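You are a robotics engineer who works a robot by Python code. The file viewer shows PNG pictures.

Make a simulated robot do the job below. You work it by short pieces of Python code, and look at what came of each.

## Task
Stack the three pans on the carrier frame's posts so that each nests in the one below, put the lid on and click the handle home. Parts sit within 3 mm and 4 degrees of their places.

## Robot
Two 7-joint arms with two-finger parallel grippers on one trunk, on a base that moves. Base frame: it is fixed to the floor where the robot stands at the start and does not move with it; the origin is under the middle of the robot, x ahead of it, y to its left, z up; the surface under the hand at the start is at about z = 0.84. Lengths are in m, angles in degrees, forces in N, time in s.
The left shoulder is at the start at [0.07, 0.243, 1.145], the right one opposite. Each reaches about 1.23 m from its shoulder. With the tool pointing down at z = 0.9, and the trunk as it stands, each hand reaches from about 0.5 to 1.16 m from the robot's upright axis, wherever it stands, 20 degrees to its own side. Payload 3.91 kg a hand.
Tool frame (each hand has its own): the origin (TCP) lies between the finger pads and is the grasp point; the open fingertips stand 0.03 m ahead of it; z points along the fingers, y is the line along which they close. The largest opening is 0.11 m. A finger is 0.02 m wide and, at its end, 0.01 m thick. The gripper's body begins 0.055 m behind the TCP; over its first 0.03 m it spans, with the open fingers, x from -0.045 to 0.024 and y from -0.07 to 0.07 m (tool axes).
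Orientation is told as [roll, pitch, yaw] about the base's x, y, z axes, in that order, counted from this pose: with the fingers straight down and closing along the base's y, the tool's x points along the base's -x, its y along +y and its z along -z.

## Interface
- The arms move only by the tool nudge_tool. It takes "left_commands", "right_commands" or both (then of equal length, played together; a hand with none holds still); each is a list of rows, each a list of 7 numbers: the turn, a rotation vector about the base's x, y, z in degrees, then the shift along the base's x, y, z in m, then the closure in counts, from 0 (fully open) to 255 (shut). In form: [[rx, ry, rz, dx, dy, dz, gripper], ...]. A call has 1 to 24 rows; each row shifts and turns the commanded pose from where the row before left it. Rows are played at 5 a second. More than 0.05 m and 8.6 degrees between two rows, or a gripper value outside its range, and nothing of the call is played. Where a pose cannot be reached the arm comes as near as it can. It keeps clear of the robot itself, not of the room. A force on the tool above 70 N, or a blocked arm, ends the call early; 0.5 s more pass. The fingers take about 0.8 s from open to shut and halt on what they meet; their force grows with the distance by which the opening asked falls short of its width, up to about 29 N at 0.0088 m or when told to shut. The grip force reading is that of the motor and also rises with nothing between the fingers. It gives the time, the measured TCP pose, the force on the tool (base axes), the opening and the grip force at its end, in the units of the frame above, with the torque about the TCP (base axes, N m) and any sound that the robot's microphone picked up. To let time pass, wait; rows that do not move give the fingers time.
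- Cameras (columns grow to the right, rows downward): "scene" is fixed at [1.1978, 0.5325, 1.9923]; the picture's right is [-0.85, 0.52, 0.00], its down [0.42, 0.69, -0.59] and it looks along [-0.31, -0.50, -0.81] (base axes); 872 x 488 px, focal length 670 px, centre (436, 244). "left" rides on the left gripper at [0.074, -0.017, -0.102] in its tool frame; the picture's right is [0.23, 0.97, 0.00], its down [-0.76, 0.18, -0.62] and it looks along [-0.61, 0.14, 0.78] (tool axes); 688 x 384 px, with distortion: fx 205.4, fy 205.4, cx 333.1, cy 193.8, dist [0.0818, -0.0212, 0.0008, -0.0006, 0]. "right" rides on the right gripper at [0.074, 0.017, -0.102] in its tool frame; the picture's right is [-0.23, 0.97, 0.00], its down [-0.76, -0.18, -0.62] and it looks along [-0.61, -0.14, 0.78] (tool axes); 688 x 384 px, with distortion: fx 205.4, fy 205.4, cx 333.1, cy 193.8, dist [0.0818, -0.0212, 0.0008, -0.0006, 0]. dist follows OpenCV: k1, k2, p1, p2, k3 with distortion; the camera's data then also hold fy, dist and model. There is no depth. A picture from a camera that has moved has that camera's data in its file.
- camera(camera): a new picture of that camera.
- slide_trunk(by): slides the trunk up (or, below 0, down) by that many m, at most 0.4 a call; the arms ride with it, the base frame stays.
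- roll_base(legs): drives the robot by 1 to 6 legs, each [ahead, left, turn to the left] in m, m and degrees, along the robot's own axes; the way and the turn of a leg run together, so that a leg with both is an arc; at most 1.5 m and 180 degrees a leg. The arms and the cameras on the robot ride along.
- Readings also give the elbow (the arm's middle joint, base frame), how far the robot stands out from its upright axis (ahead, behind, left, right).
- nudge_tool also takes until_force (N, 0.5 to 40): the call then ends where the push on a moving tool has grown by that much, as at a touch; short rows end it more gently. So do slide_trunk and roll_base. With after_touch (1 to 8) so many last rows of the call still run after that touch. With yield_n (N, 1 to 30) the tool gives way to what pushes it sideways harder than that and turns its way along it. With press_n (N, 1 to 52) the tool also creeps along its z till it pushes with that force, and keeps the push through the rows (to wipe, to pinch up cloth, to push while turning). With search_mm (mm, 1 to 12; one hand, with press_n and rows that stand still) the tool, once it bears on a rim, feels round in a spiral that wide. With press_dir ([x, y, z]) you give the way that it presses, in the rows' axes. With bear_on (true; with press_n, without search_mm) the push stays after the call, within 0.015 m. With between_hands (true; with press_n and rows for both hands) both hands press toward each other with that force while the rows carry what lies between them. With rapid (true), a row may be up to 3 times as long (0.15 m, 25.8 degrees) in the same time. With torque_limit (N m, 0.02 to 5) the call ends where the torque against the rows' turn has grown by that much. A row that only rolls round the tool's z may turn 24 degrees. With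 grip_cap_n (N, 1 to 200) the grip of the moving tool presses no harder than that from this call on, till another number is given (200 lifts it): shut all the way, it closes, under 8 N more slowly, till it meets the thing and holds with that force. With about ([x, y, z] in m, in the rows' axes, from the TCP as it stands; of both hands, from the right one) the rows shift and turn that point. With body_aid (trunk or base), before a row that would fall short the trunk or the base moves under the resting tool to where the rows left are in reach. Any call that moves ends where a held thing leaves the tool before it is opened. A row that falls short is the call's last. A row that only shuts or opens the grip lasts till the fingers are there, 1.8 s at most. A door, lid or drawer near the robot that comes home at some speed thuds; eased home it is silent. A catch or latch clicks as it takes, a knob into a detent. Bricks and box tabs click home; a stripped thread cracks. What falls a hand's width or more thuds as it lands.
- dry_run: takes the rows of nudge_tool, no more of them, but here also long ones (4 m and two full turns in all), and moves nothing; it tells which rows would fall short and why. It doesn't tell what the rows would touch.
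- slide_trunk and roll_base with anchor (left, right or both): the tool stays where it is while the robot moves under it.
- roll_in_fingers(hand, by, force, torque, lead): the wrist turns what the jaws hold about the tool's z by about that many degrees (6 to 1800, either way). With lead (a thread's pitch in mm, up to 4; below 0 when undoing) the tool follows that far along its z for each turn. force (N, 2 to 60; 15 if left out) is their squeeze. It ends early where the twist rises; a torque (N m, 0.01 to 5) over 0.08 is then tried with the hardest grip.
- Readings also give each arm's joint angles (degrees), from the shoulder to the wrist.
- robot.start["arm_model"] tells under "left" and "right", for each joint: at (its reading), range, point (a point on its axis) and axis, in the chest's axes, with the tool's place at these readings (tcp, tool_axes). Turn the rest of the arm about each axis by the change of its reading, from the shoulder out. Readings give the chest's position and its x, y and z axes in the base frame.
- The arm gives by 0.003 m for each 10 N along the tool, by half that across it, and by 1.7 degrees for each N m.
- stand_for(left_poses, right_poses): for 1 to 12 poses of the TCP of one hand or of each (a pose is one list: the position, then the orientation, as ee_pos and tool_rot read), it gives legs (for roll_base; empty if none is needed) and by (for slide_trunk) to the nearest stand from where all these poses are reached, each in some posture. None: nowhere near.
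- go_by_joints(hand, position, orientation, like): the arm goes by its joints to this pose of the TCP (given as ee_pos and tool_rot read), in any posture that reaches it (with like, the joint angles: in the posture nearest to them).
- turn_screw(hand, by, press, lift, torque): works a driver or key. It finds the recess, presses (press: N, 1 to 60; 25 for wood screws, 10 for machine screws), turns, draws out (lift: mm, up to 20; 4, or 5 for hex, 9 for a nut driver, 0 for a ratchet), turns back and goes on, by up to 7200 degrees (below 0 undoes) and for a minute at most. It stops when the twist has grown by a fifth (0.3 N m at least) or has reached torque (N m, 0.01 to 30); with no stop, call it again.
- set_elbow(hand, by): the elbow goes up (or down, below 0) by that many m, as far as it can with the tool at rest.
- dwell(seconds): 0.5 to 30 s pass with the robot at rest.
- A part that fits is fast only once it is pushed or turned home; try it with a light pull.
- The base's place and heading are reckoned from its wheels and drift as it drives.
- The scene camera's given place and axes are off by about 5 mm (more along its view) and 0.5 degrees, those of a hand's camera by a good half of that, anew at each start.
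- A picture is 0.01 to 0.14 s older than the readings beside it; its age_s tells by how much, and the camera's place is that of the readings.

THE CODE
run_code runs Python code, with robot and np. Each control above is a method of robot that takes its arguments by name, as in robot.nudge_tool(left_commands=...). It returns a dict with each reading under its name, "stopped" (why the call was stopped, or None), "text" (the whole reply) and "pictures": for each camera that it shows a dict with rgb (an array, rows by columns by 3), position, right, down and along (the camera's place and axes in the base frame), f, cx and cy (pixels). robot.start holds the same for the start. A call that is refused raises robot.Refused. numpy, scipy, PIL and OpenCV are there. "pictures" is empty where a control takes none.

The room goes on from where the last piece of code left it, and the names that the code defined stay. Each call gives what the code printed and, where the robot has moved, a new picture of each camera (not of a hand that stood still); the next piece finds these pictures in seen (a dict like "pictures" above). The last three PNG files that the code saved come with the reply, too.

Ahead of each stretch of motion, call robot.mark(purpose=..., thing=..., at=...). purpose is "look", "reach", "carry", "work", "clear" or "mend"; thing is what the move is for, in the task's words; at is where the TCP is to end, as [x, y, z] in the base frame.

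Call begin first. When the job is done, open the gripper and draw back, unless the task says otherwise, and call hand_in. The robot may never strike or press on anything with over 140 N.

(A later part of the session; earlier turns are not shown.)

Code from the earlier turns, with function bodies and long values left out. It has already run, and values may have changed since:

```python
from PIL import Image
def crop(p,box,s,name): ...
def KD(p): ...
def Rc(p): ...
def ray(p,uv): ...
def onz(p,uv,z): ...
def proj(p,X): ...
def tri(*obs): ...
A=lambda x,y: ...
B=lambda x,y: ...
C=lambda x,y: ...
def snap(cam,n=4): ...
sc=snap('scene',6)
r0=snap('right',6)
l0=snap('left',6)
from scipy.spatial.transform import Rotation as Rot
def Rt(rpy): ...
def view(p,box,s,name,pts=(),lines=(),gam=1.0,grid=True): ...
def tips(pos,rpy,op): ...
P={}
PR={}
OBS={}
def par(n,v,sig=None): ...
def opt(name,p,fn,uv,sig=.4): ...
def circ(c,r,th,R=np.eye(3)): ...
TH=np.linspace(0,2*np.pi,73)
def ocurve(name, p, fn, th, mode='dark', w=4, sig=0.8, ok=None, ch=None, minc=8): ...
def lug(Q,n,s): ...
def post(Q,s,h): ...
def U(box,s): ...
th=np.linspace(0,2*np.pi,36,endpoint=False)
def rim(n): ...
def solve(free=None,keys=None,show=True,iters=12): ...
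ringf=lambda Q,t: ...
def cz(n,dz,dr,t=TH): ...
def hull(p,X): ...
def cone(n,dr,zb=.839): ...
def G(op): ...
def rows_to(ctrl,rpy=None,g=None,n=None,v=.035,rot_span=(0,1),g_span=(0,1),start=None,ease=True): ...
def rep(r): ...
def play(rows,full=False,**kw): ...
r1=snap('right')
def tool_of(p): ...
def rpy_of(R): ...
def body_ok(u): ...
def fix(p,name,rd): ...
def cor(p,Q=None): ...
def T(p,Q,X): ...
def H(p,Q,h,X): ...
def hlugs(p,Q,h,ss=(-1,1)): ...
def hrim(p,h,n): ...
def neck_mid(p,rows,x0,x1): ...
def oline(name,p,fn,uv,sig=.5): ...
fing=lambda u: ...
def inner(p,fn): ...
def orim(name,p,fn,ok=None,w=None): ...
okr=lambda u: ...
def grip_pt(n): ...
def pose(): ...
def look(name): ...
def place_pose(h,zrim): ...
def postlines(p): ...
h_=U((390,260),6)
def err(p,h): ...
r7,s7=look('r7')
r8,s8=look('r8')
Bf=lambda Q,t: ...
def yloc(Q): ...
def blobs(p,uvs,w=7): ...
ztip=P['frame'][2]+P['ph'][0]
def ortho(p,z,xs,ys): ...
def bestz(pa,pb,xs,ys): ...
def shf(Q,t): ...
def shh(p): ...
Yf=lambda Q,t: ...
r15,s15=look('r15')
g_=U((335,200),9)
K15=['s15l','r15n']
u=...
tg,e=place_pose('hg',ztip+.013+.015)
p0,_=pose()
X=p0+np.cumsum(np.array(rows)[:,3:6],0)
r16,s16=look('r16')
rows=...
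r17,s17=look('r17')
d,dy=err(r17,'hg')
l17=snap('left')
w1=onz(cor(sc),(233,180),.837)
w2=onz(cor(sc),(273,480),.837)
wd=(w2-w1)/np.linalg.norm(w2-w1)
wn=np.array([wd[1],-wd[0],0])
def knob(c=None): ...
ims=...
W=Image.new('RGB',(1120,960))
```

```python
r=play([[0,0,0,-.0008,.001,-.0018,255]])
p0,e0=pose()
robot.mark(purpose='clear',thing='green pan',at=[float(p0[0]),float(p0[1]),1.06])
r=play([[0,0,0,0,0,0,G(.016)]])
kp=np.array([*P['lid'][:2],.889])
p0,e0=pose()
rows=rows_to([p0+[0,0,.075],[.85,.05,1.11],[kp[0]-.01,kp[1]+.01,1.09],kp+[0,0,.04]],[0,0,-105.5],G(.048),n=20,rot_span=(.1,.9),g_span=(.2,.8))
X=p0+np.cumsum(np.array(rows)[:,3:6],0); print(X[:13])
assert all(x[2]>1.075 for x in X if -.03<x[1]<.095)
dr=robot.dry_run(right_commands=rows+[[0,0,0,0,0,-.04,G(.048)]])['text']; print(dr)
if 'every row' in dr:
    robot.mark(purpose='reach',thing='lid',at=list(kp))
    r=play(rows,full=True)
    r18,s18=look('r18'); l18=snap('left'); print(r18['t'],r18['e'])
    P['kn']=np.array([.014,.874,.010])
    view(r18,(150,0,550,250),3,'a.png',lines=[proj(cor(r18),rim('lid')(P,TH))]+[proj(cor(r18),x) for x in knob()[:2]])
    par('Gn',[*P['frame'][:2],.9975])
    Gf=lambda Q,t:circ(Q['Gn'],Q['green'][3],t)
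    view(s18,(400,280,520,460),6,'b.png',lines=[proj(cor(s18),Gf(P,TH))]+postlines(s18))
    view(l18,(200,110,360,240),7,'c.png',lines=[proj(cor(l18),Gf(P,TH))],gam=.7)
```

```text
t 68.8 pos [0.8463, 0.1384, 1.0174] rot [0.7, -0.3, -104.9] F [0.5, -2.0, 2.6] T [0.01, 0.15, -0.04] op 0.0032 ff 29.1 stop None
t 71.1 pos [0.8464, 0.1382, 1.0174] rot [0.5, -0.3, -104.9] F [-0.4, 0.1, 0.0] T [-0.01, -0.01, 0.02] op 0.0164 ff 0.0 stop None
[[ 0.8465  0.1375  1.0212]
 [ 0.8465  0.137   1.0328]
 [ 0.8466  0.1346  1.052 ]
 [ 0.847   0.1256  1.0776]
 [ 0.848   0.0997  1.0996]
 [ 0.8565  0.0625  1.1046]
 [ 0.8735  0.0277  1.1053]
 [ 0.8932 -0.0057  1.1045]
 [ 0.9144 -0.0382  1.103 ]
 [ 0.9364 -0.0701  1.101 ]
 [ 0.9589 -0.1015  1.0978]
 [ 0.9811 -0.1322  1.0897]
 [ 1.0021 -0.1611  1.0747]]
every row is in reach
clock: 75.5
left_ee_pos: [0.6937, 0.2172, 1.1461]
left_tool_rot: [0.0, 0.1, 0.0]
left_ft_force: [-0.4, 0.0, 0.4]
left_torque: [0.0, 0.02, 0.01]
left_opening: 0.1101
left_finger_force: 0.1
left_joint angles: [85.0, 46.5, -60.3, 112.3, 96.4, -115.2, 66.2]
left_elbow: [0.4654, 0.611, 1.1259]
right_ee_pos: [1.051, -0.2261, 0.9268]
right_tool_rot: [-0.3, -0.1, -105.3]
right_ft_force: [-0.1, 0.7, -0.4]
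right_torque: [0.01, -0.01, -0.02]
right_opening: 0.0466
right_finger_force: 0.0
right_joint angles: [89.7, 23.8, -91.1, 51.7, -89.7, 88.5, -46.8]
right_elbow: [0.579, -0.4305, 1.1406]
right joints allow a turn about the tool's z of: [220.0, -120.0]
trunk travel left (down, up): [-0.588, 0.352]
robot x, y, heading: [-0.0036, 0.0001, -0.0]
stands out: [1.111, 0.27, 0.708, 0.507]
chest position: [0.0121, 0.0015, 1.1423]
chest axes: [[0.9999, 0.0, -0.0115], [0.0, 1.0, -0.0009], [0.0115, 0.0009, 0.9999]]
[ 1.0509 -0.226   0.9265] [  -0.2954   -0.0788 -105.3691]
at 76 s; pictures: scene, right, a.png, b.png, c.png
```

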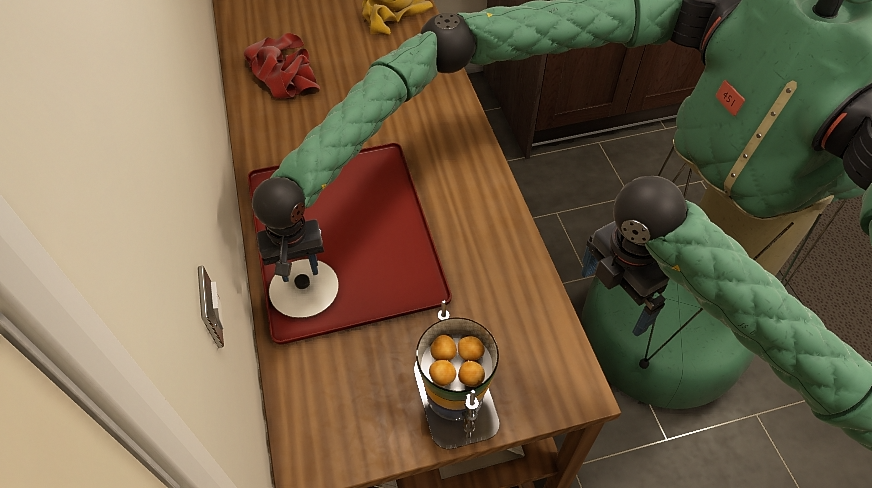

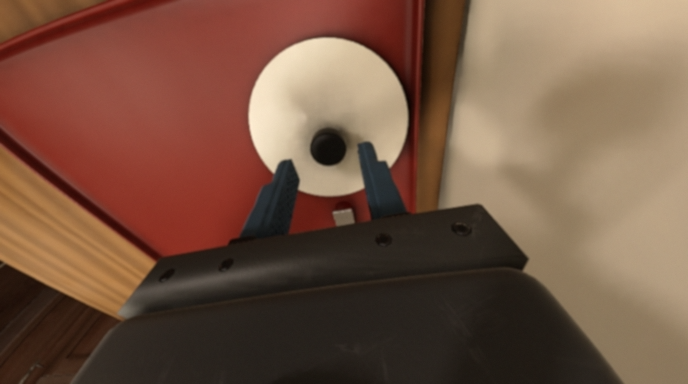

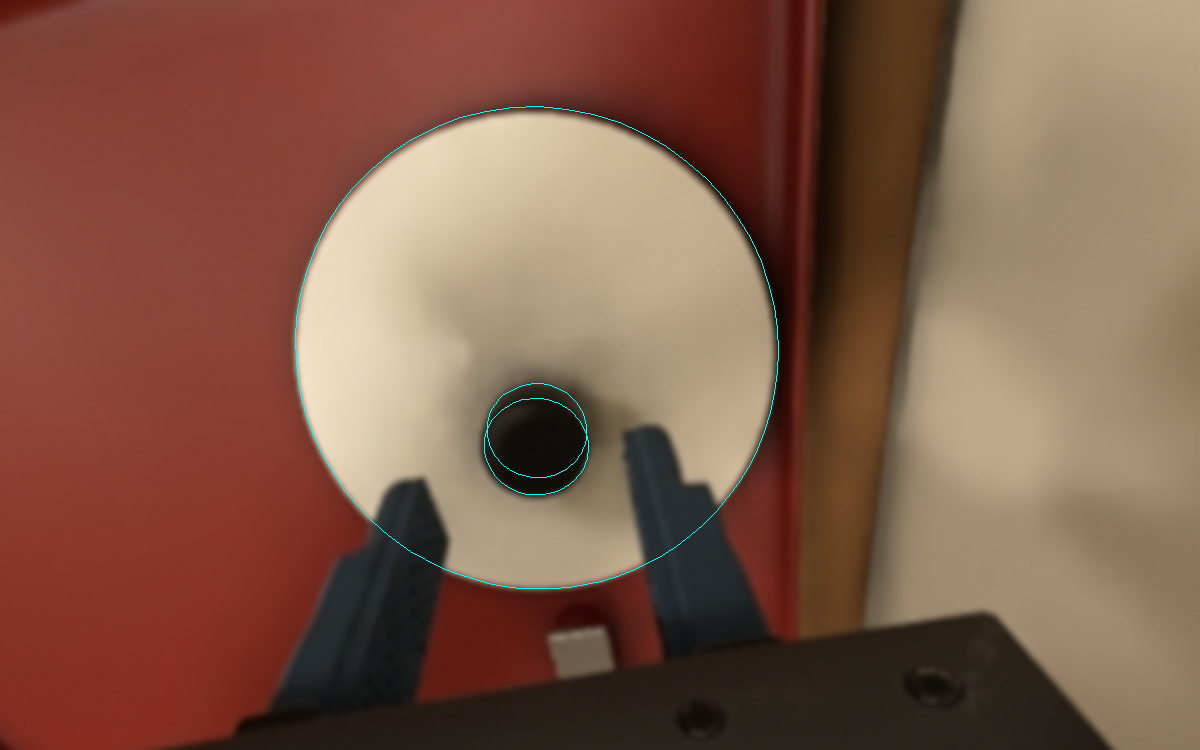

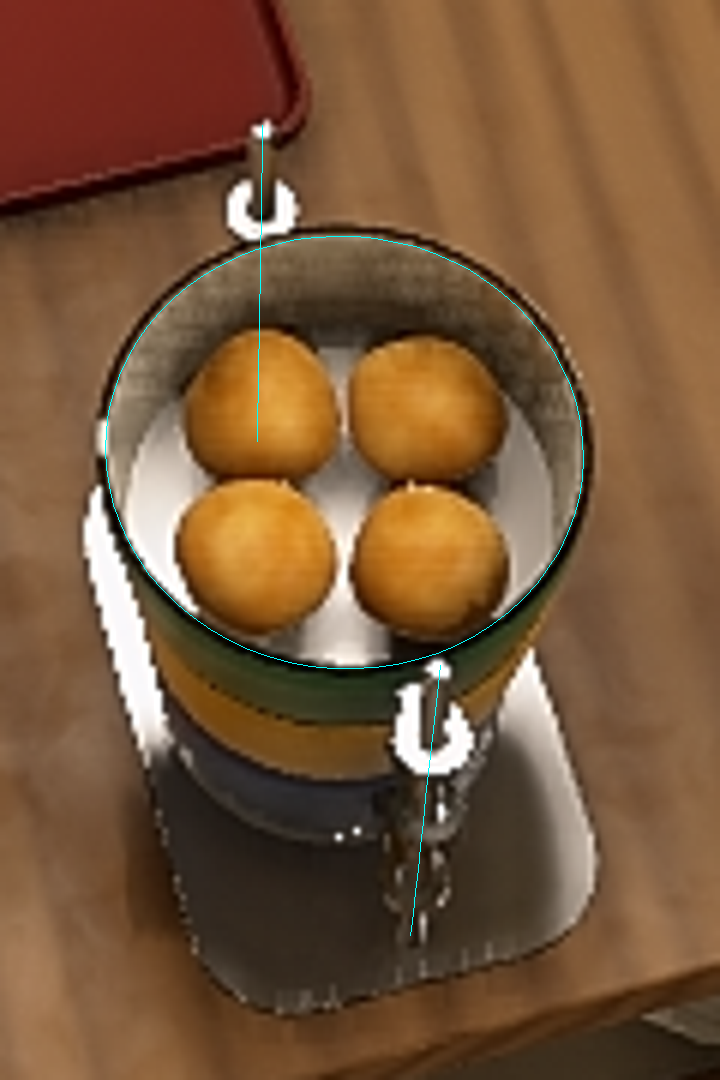

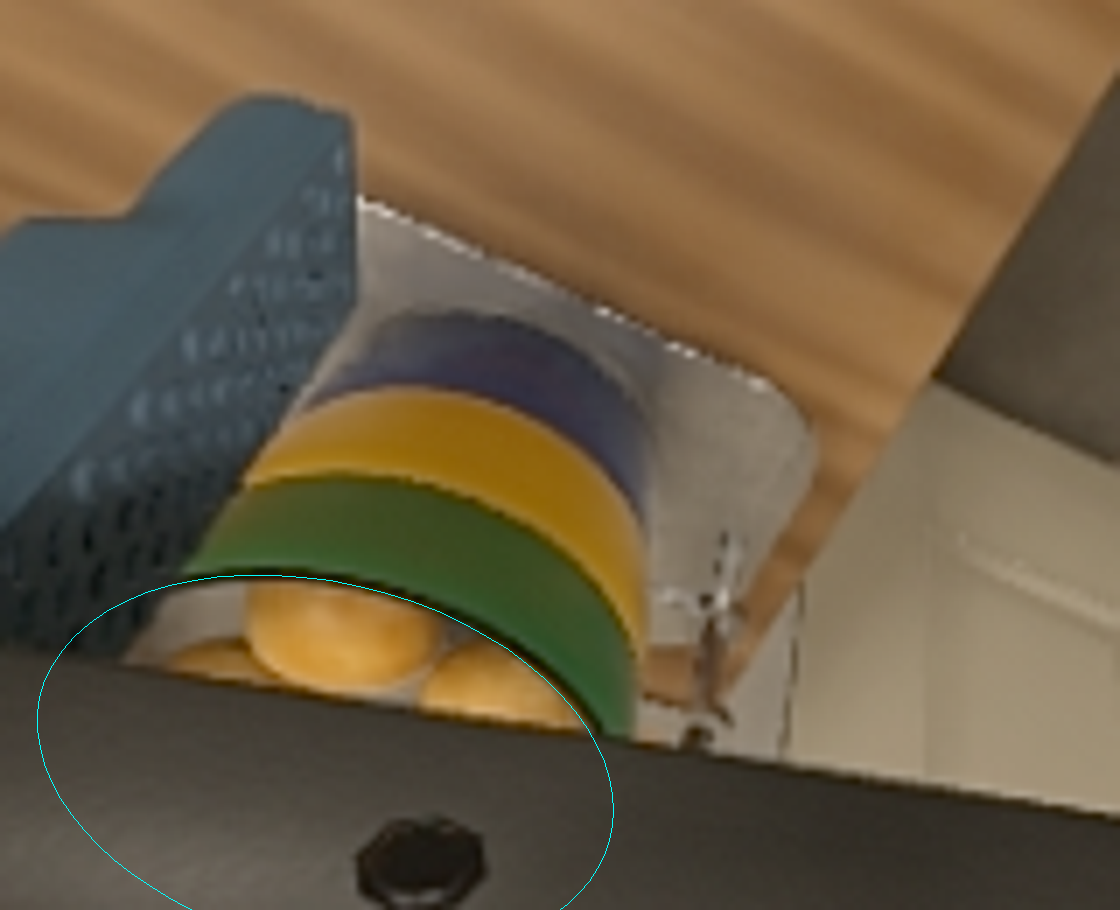

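```python
ocurve('lid r18',r18,rim('lid'),th,mode='edge',ch=[0,1,0],w=4,ok=lambda u:not(u[1]>160 and (268<u[0]<302 or 358<u[0]<395)))
solve(['lid','n_r18'],[k for k in OBS if k.startswith('lid')])
orim('rim Gn',s18,Gf); PR['Gn']=(P['Gn'].copy(),np.array([.003,.003,.0005])); solve(['Gn'],['rim Gn'])
kp=np.array([*P['lid'][:2],.889]); d=kp-(r18['t']+P['n_r18']); print(d)
rv=(Rot.from_euler('xyz',[0,0,-105.4],degrees=True)*Rot.from_euler('xyz',r18['e'],degrees=True).inv()).as_rotvec(degrees=True)
g=G(.042)
rows=[[*map(float,rv),float(d[0]),float(d[1]),float(d[2]+.03),g]]+[[0,0,0,0,0,dz,g] for dz in(-.01,-.01,-.005,-.003,-.002)]
r=play(rows,until_force=5)
if r['right_ee_pos'][2]<.894:
    r=play([[0,0,0,0,0,0,255]])
r19,s19=look('r19'); print(r19['t'],r19['e'])
view(r19,(150,0,550,250),3,'a.png',lines=[proj(cor(r19),rim('lid')(P,TH))])
```

```text
lid [ 1.0514 -0.2266  0.8476  0.0696] +- [0.0002 0.0002 0.0002 0.0001]
n_r18 [0.0007 0.0005 0.0004] +- [0.0003 0.0002 0.0004]
{'lid s': 0.2, 'lid r': 0.4, 'lid l': 1.0, 'lid r1': 0.4, 'lid r5': 0.7, 'lid r8': 0.3, 'lid r18': 0.2}
Gn [0.9088 0.1198 0.9975] +- [0.0003 0.0003 0.0005]
{'rim Gn': 0.4}
[-0.0001 -0.0011 -0.0379]
t 77.6 pos [1.0505, -0.2285, 0.891] rot [0.5, 0.0, -105.3] F [0.0, 0.2, -0.1] T [0.0, 0.0, 0.02] op 0.0426 ff 0.1 stop None
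t 78.6 pos [1.0501, -0.2284, 0.8905] rot [0.3, -0.1, -105.3] F [0.3, 0.4, -0.7] T [0.0, 0.04, -0.03] op 0.0287 ff 28.7 stop None
[ 1.0491 -0.2283  0.8899] [   0.2556   -0.0423 -105.3073]
at 79 s; pictures: scene, right, a.png
```

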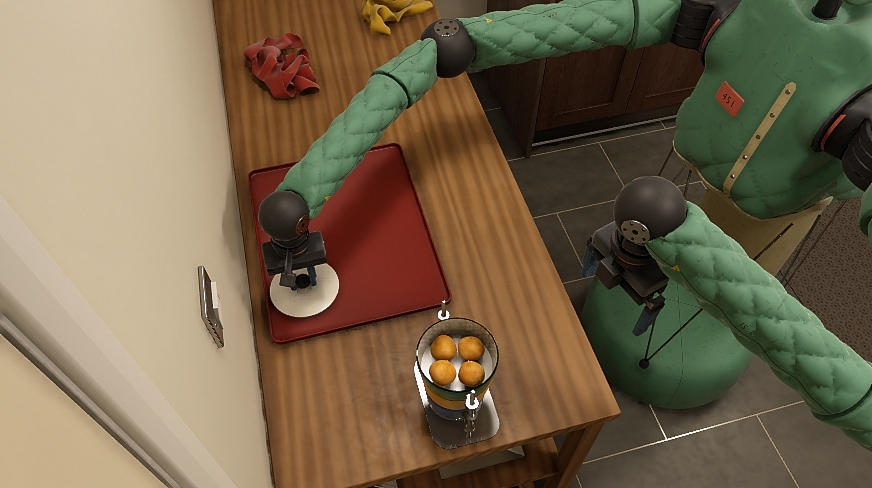

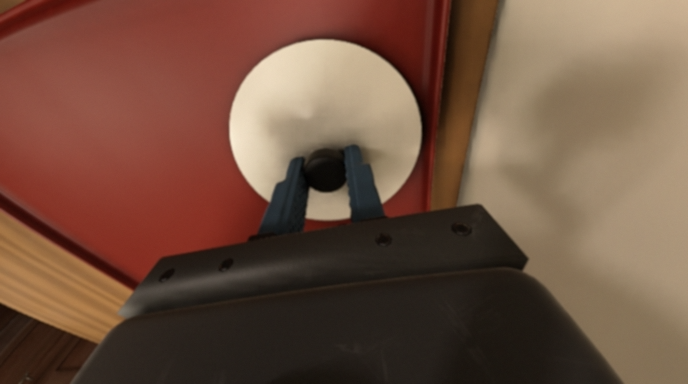

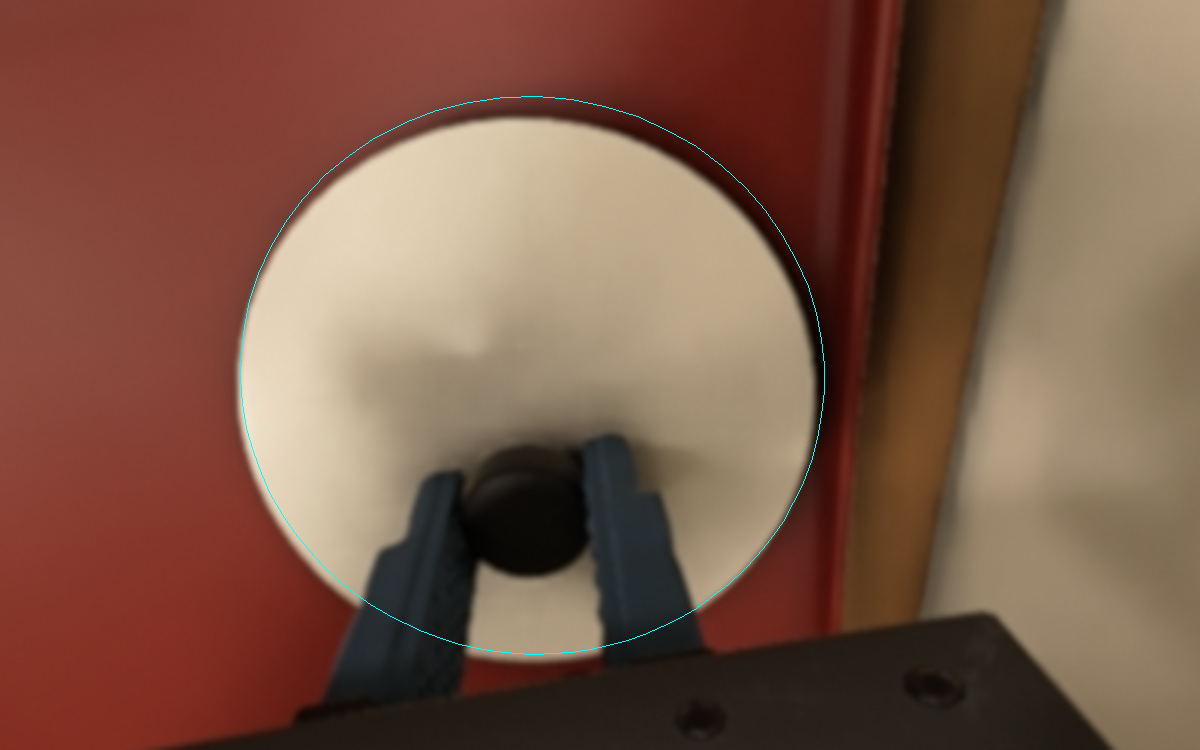

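```python
par('hl',[0,0,.0425,0,0,0],[.01,.01,.01,.03,.03,.0001])
okl=lambda u:not(u[1]>178 and (255<u[0]<310 or 346<u[0]<390))
for it in range(2):
    ocurve('hl r19',r19,hrim(r19,'hl','lid'),th,mode='edge',ch=[0,1,0],w=5,ok=okl); solve(['hl'],['hl r19'],show=it==1)
tg,e=place_pose('hl',.9975+.002+.018); tg[:2]+=P['Gn'][:2]-P['frame'][:2]; print(tg,e)
p0,_=pose()
rows=rows_to([p0+[0,0,.15],[1.0,-.11,1.135],[tg[0],tg[1],1.14],[tg[0],tg[1],1.09],tg],e,255,n=20,rot_span=(.1,.8))
X=p0+np.cumsum(np.array(rows)[:,3:6],0); dd=np.linalg.norm(X[:,:2]-post(P,-1,0)[:2],axis=1); print(np.c_[X,dd][7:])
assert all(x[2]>1.105 for x,q in zip(X,dd) if q<.081)
robot.mark(purpose='carry',thing='lid',at=[float(tg[0]),float(tg[1]),1.042])
r=play(rows)
r20,s20=look('r20'); print(r20['t'],r20['e'])
view(r20,(150,0,550,250),3,'a.png',lines=[proj(cor(r20),hrim(r20,'hl','lid')(P,TH)),proj(cor(r20),circ(P['Gn'],.068,TH))])
view(s20,(400,280,520,460),6,'b.png',lines=[proj(cor(s20),hrim(r20,'hl','lid')(P,TH))])
```

```text
hl [-0.0003 -0.0003  0.0419 -0.0093  0.0018  0.    ] +- [0.0001 0.0002 0.0003 0.009  0.0087 0.0001]
{'hl r19': 0.1}
[0.9088 0.1201 1.0594] [   0.5317   -0.103  -105.725 ]
[[ 1.023  -0.1655  1.0903  0.2471]
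 [ 1.0098 -0.1333  1.1098  0.2131]
 [ 0.9957 -0.0984  1.123   0.1767]
 [ 0.9812 -0.0621  1.1314  0.1396]
 [ 0.9665 -0.0253  1.136   0.1034]
 [ 0.9517  0.0118  1.1376  0.0711]
 [ 0.937   0.049   1.1373  0.0509]
 [ 0.9224  0.086   1.1341  0.0575]
 [ 0.91    0.1171  1.1224  0.0798]
 [ 0.9088  0.1201  1.0953  0.0824]
 [ 0.9088  0.1201  1.0753  0.0824]
 [ 0.9088  0.1201  1.0634  0.0824]
 [ 0.9088  0.1201  1.0594  0.0824]]
t 83.0 pos [0.9092, 0.1223, 1.0571] rot [0.3, -0.1, -105.7] F [0.5, -1.1, -1.2] T [-0.02, -0.03, 0.05] op 0.0287 ff 29.4 stop None
[0.9093 0.1225 1.0577] [   0.3329   -0.0443 -105.7874]
at 83 s; pictures: scene, right, a.png, b.png
```

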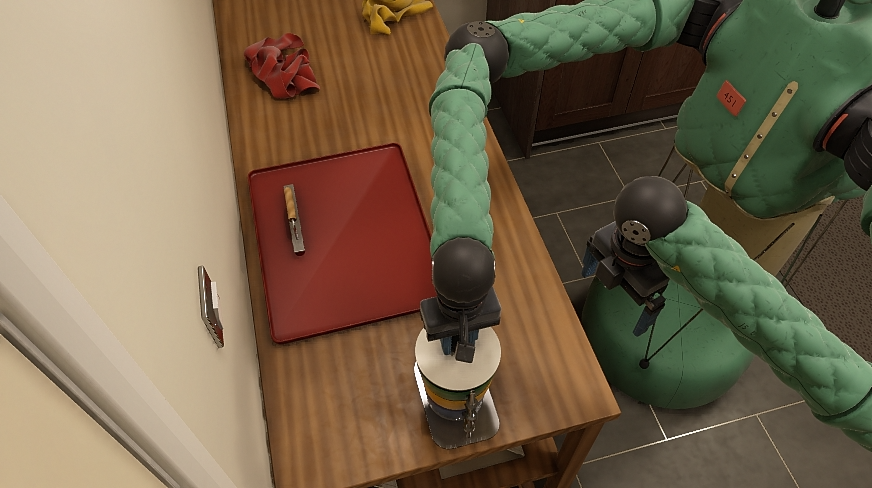

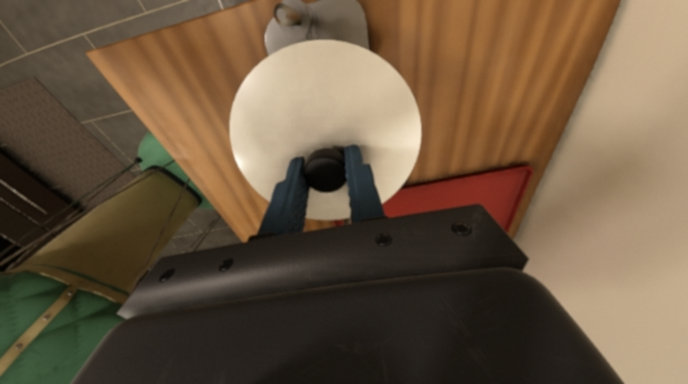

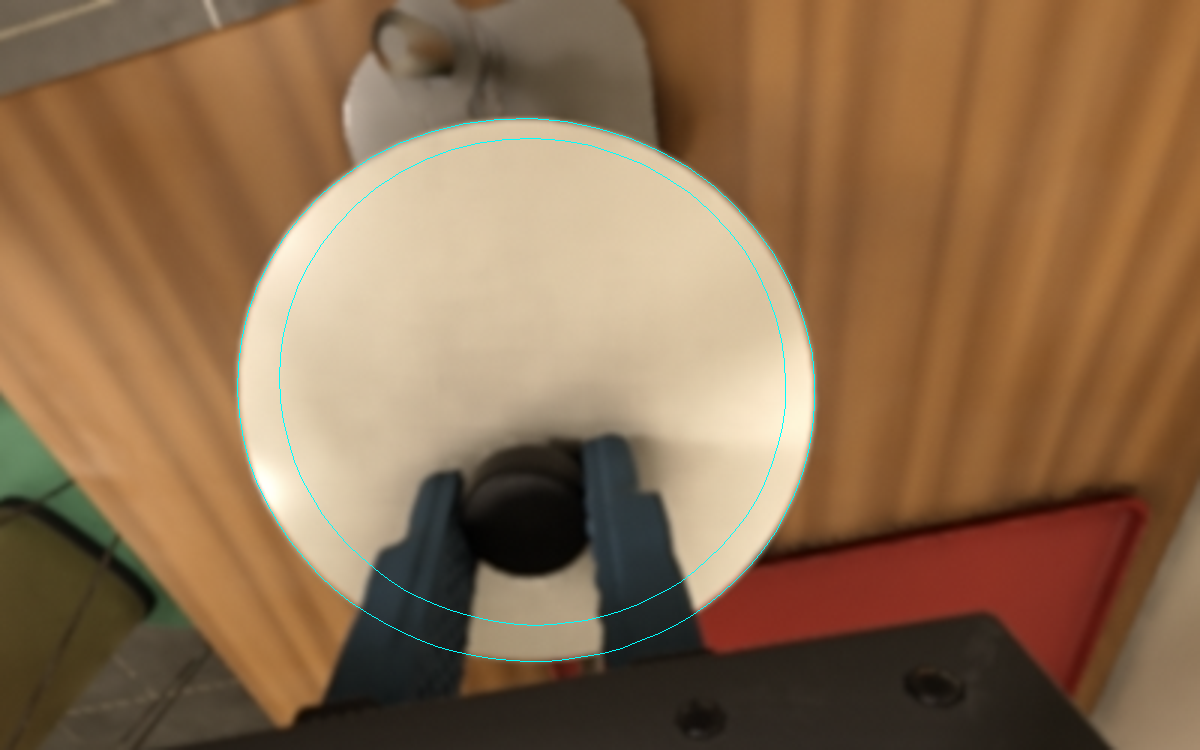

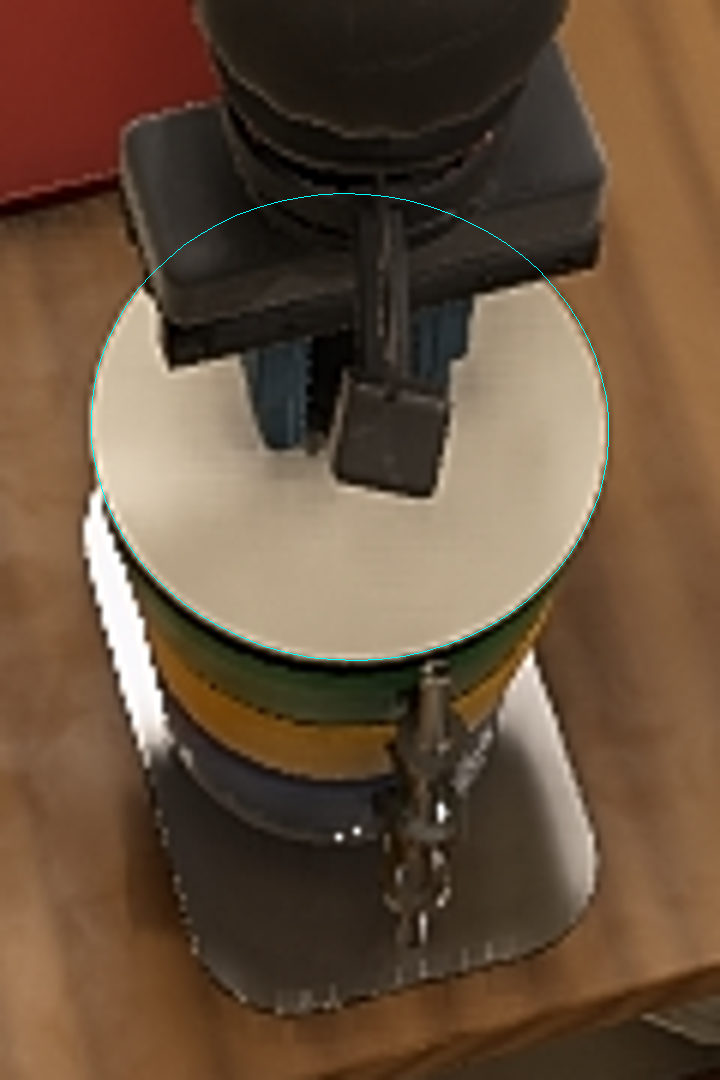

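```python
ocurve('hl s20',s20,hrim(r20,'hl','lid'),th,mode='edge',ch=[0,0,1],w=2.5,ok=lambda u:335<u[1]<360 or (u[1]>=360 and u[0]>428))
solve(['n_r20'],['hl s20'])
c_=H(r20,P,'hl',[0,0,0])[0]; d=P['Gn']-c_; print(c_,d)
rows=[[0,0,0,float(d[0]),float(d[1]),-.002,255]]+[[0,0,0,0,0,-.002,255]]*11
r=play(rows,until_force=6,full=True)
r21,s21=look('r21'); print(r21['t'],r21['e'],H(r21,P,'hl',[0,0,0])); l21=snap('left')
view(r21,(150,0,550,250),3,'a.png',lines=[proj(cor(r21),hrim(r21,'hl','lid')(P,TH))]+postlines(r21)[1:])
view(s21,(400,280,520,460),6,'b.png',lines=[proj(cor(s21),circ(P['Gn']+[0,0,.002],P['lid'][3],TH))])
view(l21,(200,110,360,240),7,'c.png',gam=.7)
```

```text
n_r20 [ 0.0004 -0.     -0.0001] +- [0.0003 0.0003 0.0005]
{'hl s20': 0.2}
[0.9095 0.1222 1.0158] [-0.0007 -0.0025 -0.0183]
clock: 85.9
left_ee_pos: [0.6939, 0.2173, 1.1458]
left_tool_rot: [0.0, 0.1, 0.0]
left_ft_force: [-0.3, 0.0, -0.5]
left_torque: [0.02, -0.02, 0.01]
left_opening: 0.1101
left_finger_force: 0.1
left_joint angles: [85.0, 46.3, -60.4, 112.2, 96.4, -115.2, 66.3]
left_elbow: [0.4682, 0.6117, 1.127]
right_ee_pos: [0.9086, 0.1191, 1.0423]
right_tool_rot: [0.3, -0.1, -105.7]
right_ft_force: [-0.1, 0.1, 0.3]
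right_torque: [0.05, 0.0, -0.03]
right_opening: 0.0287
right_finger_force: 28.8
right_joint angles: [96.8, 9.1, -89.8, 68.0, -85.0, 93.1, -15.3]
right_elbow: [0.6081, -0.2921, 1.2072]
right joints allow a turn about the tool's z of: [190.0, -150.0]
trunk travel left (down, up): [-0.588, 0.352]
robot x, y, heading: [-0.0036, 0.0001, -0.0]
stands out: [0.969, 0.27, 0.709, 0.37]
chest position: [0.013, 0.0024, 1.1429]
chest axes: [[0.9999, -0.0001, -0.0113], [0.0, 1.0, -0.0027], [0.0113, 0.0027, 0.9999]]
stopped in row 12 (right hand): the force on the tool changed by as much as was asked; the commanded pose now lies on the row's line, as far along as the tool got
[0.909  0.119  1.0415] [   0.3072   -0.0057 -105.7792] [[0.9088 0.1187 0.9996]]
at 86 s; pictures: scene, right, a.png, b.png, c.png
```

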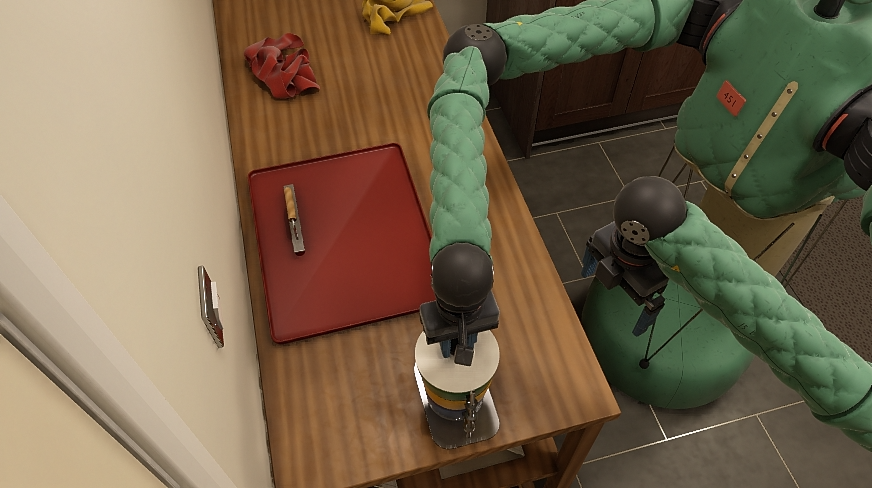

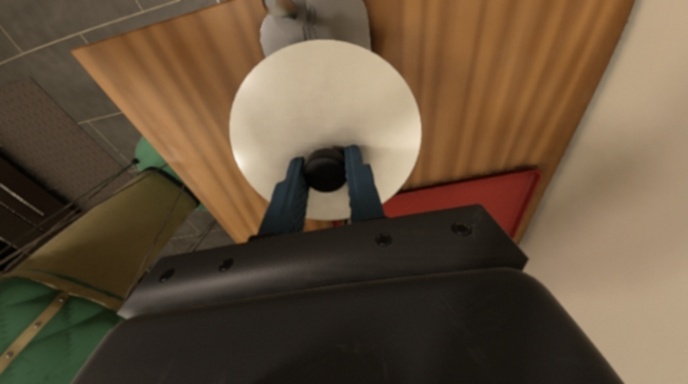

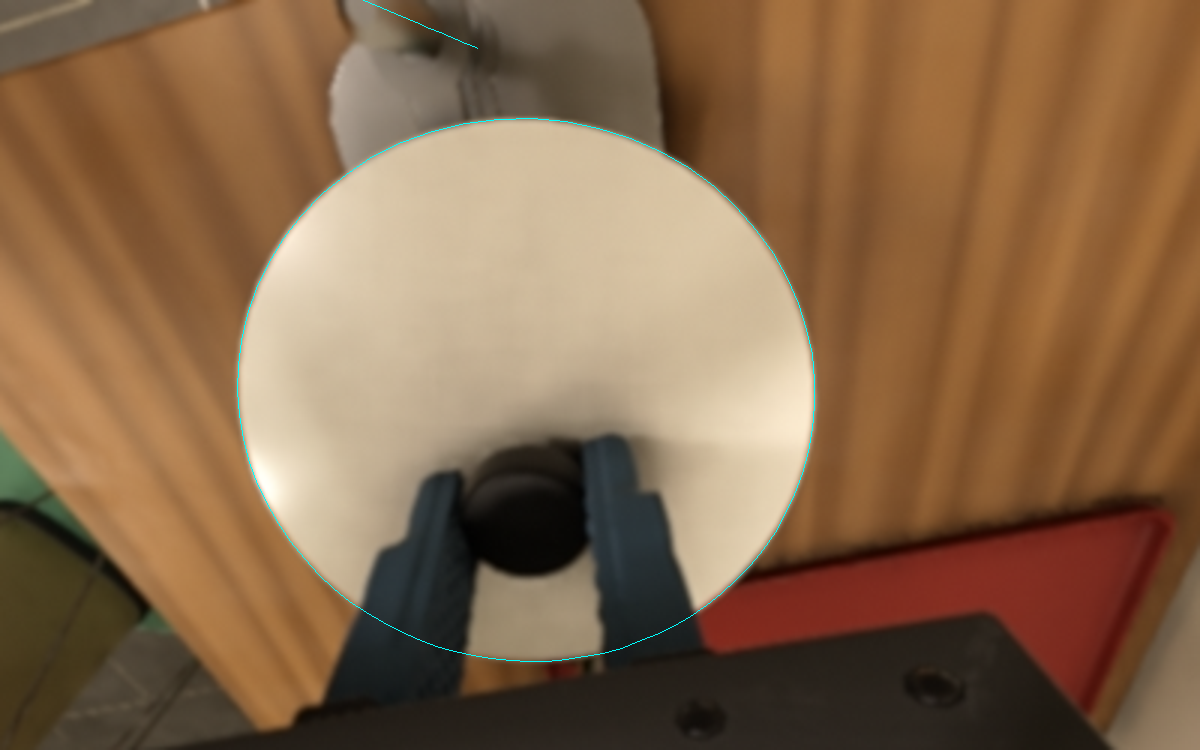

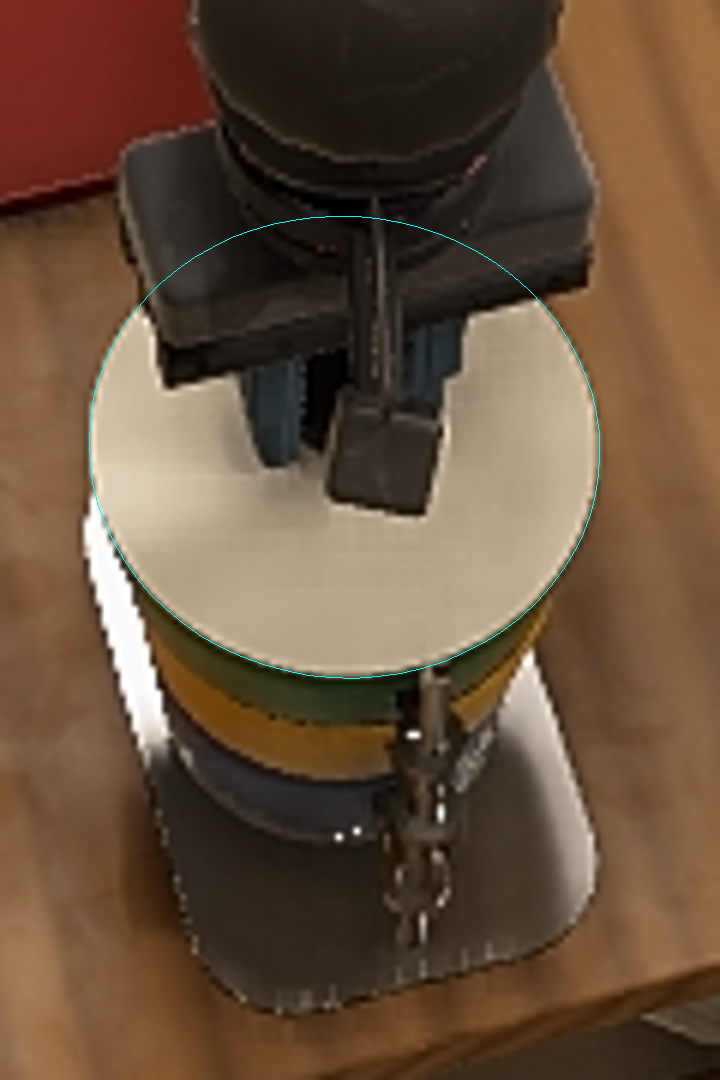

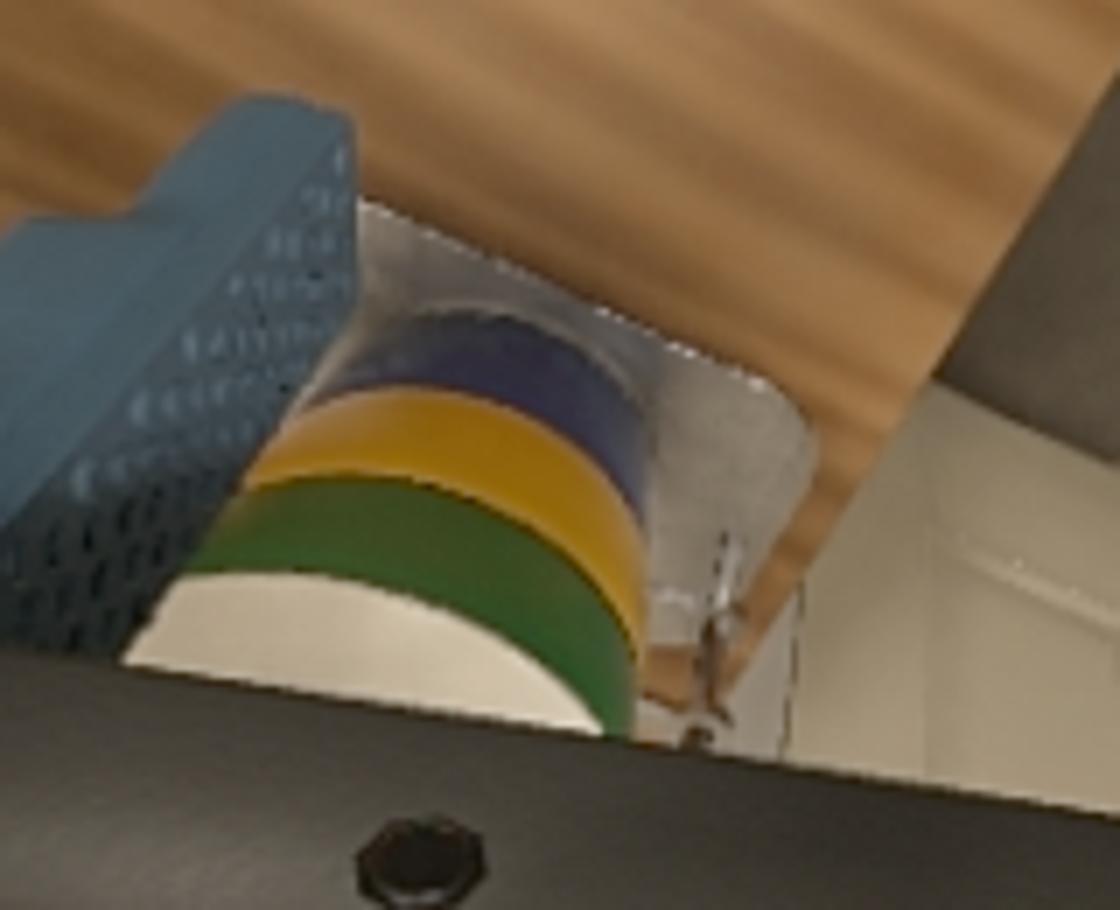

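```python
robot.mark(purpose='work',thing='lid',at=[.909,.1196,1.04])
r=play([[0,0,0,0,.0005,-.003,255],[0,0,0,0,0,-.003,255],[0,0,0,0,0,0,255],[0,0,0,0,0,0,255]]); print(r['text'].splitlines()[-2:]); print(pose())
par('hd',[1.005,-.385,.856,1.3]); par('bar',[.094,.011]); par('grip',[.048,.041,.009])
def hloc(Q,k):
    b=Q['bar'];g=Q['grip']
    return {'nn':[-b[0],b[1],0],'nf':[-b[0],-b[1],0],'pn':[b[0],b[1],0],'pf':[b[0],-b[1],0],'g-':[-g[1],0,g[0]],'g+':[g[1],0,g[0]]}[k]
def hw(Q,X): a=Q['hd']; return np.atleast_2d(X)@Rot.from_euler('z',a[3]).as_matrix().T+a[:3]
def hobs(name,p,d,sig=.6): opt(name,p,lambda Q:hw(Q,[hloc(Q,k) for k in d]),list(d.values()),sig)
q=U((275,178),13); hobs('h s',s16,{'nn':q(235,77),'nf':q(108,102),'pn':q(392,935),'pf':q(250,962),'g+':q(231,535)},.5)
q=U((280,165),12); hobs('h r0',r0,{'nn':q(88,135),'nf':q(100,252),'pn':q(1142,183),'pf':q(1118,294),'g-':q(360,350),'g+':q(872,367)})
q=U((0,80),8); hobs('h l0',l0,{'pn':q(487,795),'pf':q(497,850)})
q=U((150,0),3); hobs('h r18',r18,{'pn':q(548,636),'pf':q(606,628)})
hobs('h r1',r1,{'nf':U((280,130),9)(1050,735),'g+':U((480,0),5)(352,1055)},.8)
solve(['hd','bar','grip'],['h s','h r0','h l0','h r18','h r1'])
def hlines(p,f):
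    return [proj(cor(p),f([hloc(P,k) for k in('nn','nf','pf','pn','nn')])),proj(cor(p),f([hloc(P,k) for k in('g-','g+')]))]
view(s21,(275,178,315,262),13,'a.png',gam=.7,lines=hlines(s21,lambda X:hw(P,X)))
view(r1,(380,160,590,235),6,'b.png',gam=.7,lines=hlines(r1,lambda X:hw(P,X)))
view(r18,(320,190,370,235),16,'c.png',gam=.5,lines=[proj(cor(r18),hw(P,circ([.083,0,.840-P['hd'][2]],.011,TH)))])
```

```text
t 86.7 pos [0.9089, 0.1201, 1.041] rot [0.3, 0.0, -105.7] F [-2.1, -0.4, 14.6] T [-0.04, 0.06, -0.03] op 0.0287 ff 29.0 stop None
['chest position: [0.0098, 0.0023, 1.1432]', 'chest axes: [[1.0, 0.0, -0.0094], [0.0, 1.0, -0.0025], [0.0094, 0.0025, 1.0]]']
(array([0.9092, 0.1198, 1.0408]), array([   0.3159,    0.0837, -105.7965]))
hd [ 0.9966 -0.3959  0.8578  1.2799] +- [0.0003 0.0004 0.0005 0.0037]
bar [0.0945 0.0113] +- [0.0004 0.0003]
grip [0.043  0.0436 0.009 ] +- [0.0009 0.0006 0.1   ]
{'h s': 0.9, 'h r0': 0.7, 'h l0': 0.5, 'h r18': 0.7, 'h r1': 0.7}
at 87 s; pictures: scene, a.png, b.png, c.png
```

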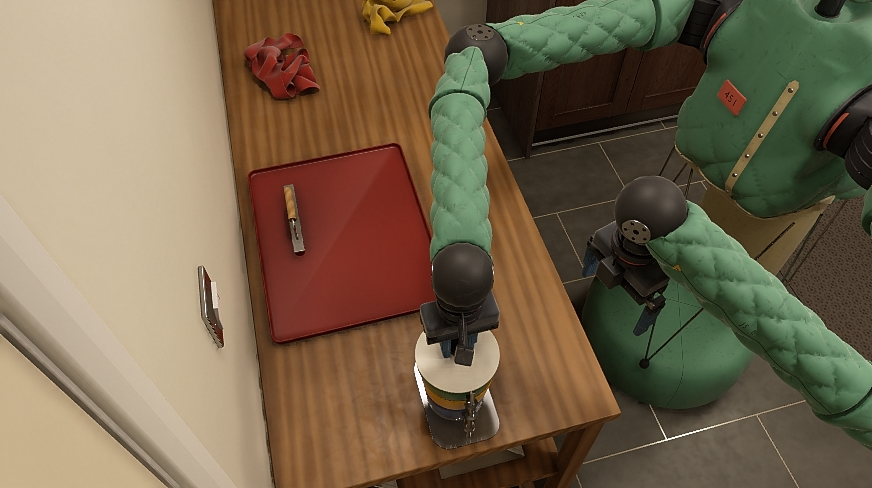

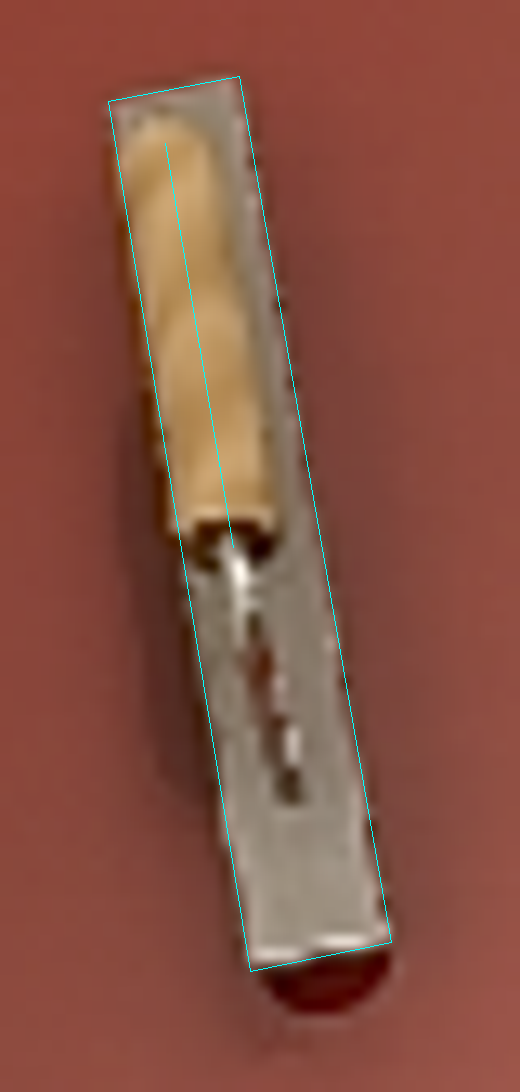

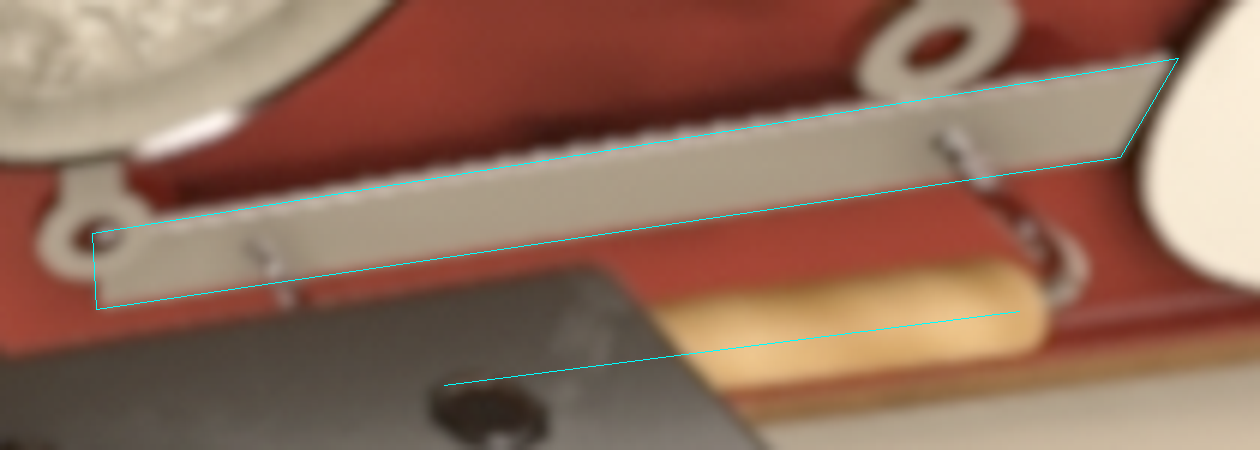

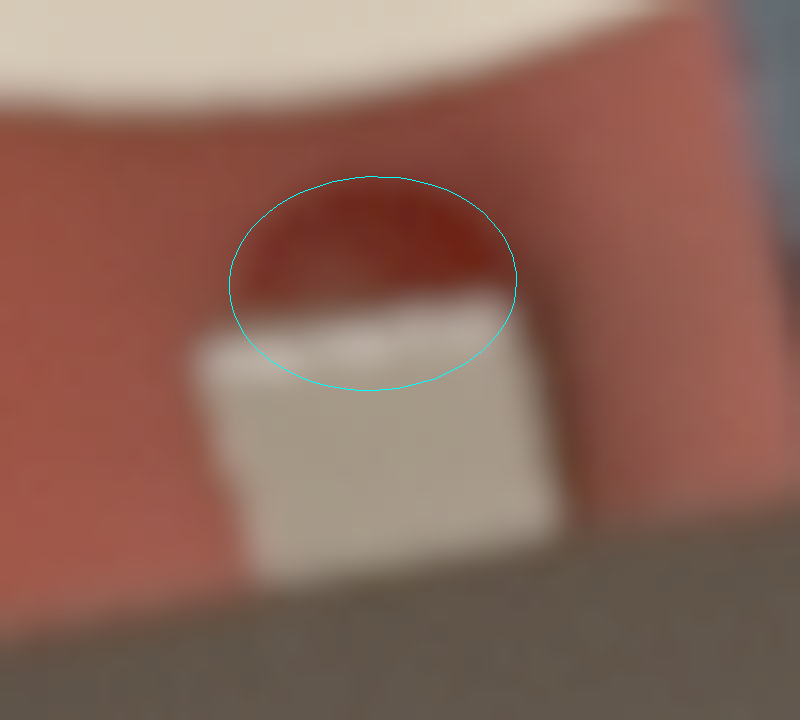

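```python
p0,e0=pose()
robot.mark(purpose='clear',thing='lid',at=[float(p0[0]),float(p0[1]),1.09])
r=play([[0,0,0,0,0,.005,255],[0,0,0,0,0,0.001,G(.044)],[0,0,0,0,0,0.001,G(.044)]])
assert r['right_opening']>.036
hp=hw(P,[0,0,P['grip'][0]])[0]; hy_=np.degrees(P['hd'][3])-180; print(hp,hy_)
p0,e0=pose()
rows=rows_to([p0+[0,0,.06],[.92,.04,1.11],[hp[0]-.005,hp[1]+.01,1.09],hp+[0,0,.05]],[0,0,hy_],G(.042),n=20,rot_span=(.1,.9),g_span=(.2,.8))
X=p0+np.cumsum(np.array(rows)[:,3:6],0); print(X[:8])
assert all(x[2]>1.075 for x in X if -.03<x[1]<.095)
robot.mark(purpose='reach',thing='handle',at=list(hp))
r=play(rows)
r22,s22=look('r22'); l22=snap('left'); print(r22['t'],r22['e'])
view(r22,(220,0,440,250),4.5,'a.png',lines=[proj(cor(r22),hw(P,[[x,y,0] for x in np.linspace(-.0945,.0945,20)])) for y in(-.0113,.0113)]+[proj(cor(r22),hw(P,np.c_[0*TH+s*P['grip'][1],.009*np.cos(TH),P['grip'][0]+.009*np.sin(TH)])) for s in(1,-1)])
view(s22,(400,280,520,460),6,'b.png',lines=[proj(cor(s22),circ(P['Gn']+[0,0,.002],P['lid'][3],TH))],pts=proj(cor(s22),[post(P,s,P['ph'][0]) for s in(1,-1)]))
```

```text
t 87.9 pos [0.9089, 0.1212, 1.0421] rot [0.3, -0.1, -105.7] F [0.1, 0.1, 0.2] T [-0.03, -0.02, 0.01] op 0.0436 ff 0.0 stop None
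[ 0.9966 -0.3959  0.9008] -106.66914036002841
[[ 0.9095  0.1207  1.0463]
 [ 0.9096  0.1198  1.0591]
 [ 0.9103  0.1148  1.0798]
 [ 0.9128  0.0957  1.1018]
 [ 0.9179  0.0582  1.107 ]
 [ 0.9246  0.016   1.1069]
 [ 0.9314 -0.0262  1.1059]
 [ 0.9383 -0.0684  1.1045]]
t 92.8 pos [0.9964, -0.3986, 0.9524] rot [0.3, 0.2, -106.8] F [-0.3, -0.3, -0.1] T [0.01, 0.03, -0.02] op 0.0436 ff 0.1 stop None
[ 0.9972 -0.3988  0.952 ] [   0.2876    0.1589 -106.7442]
at 93 s; pictures: scene, right, a.png, b.png
```

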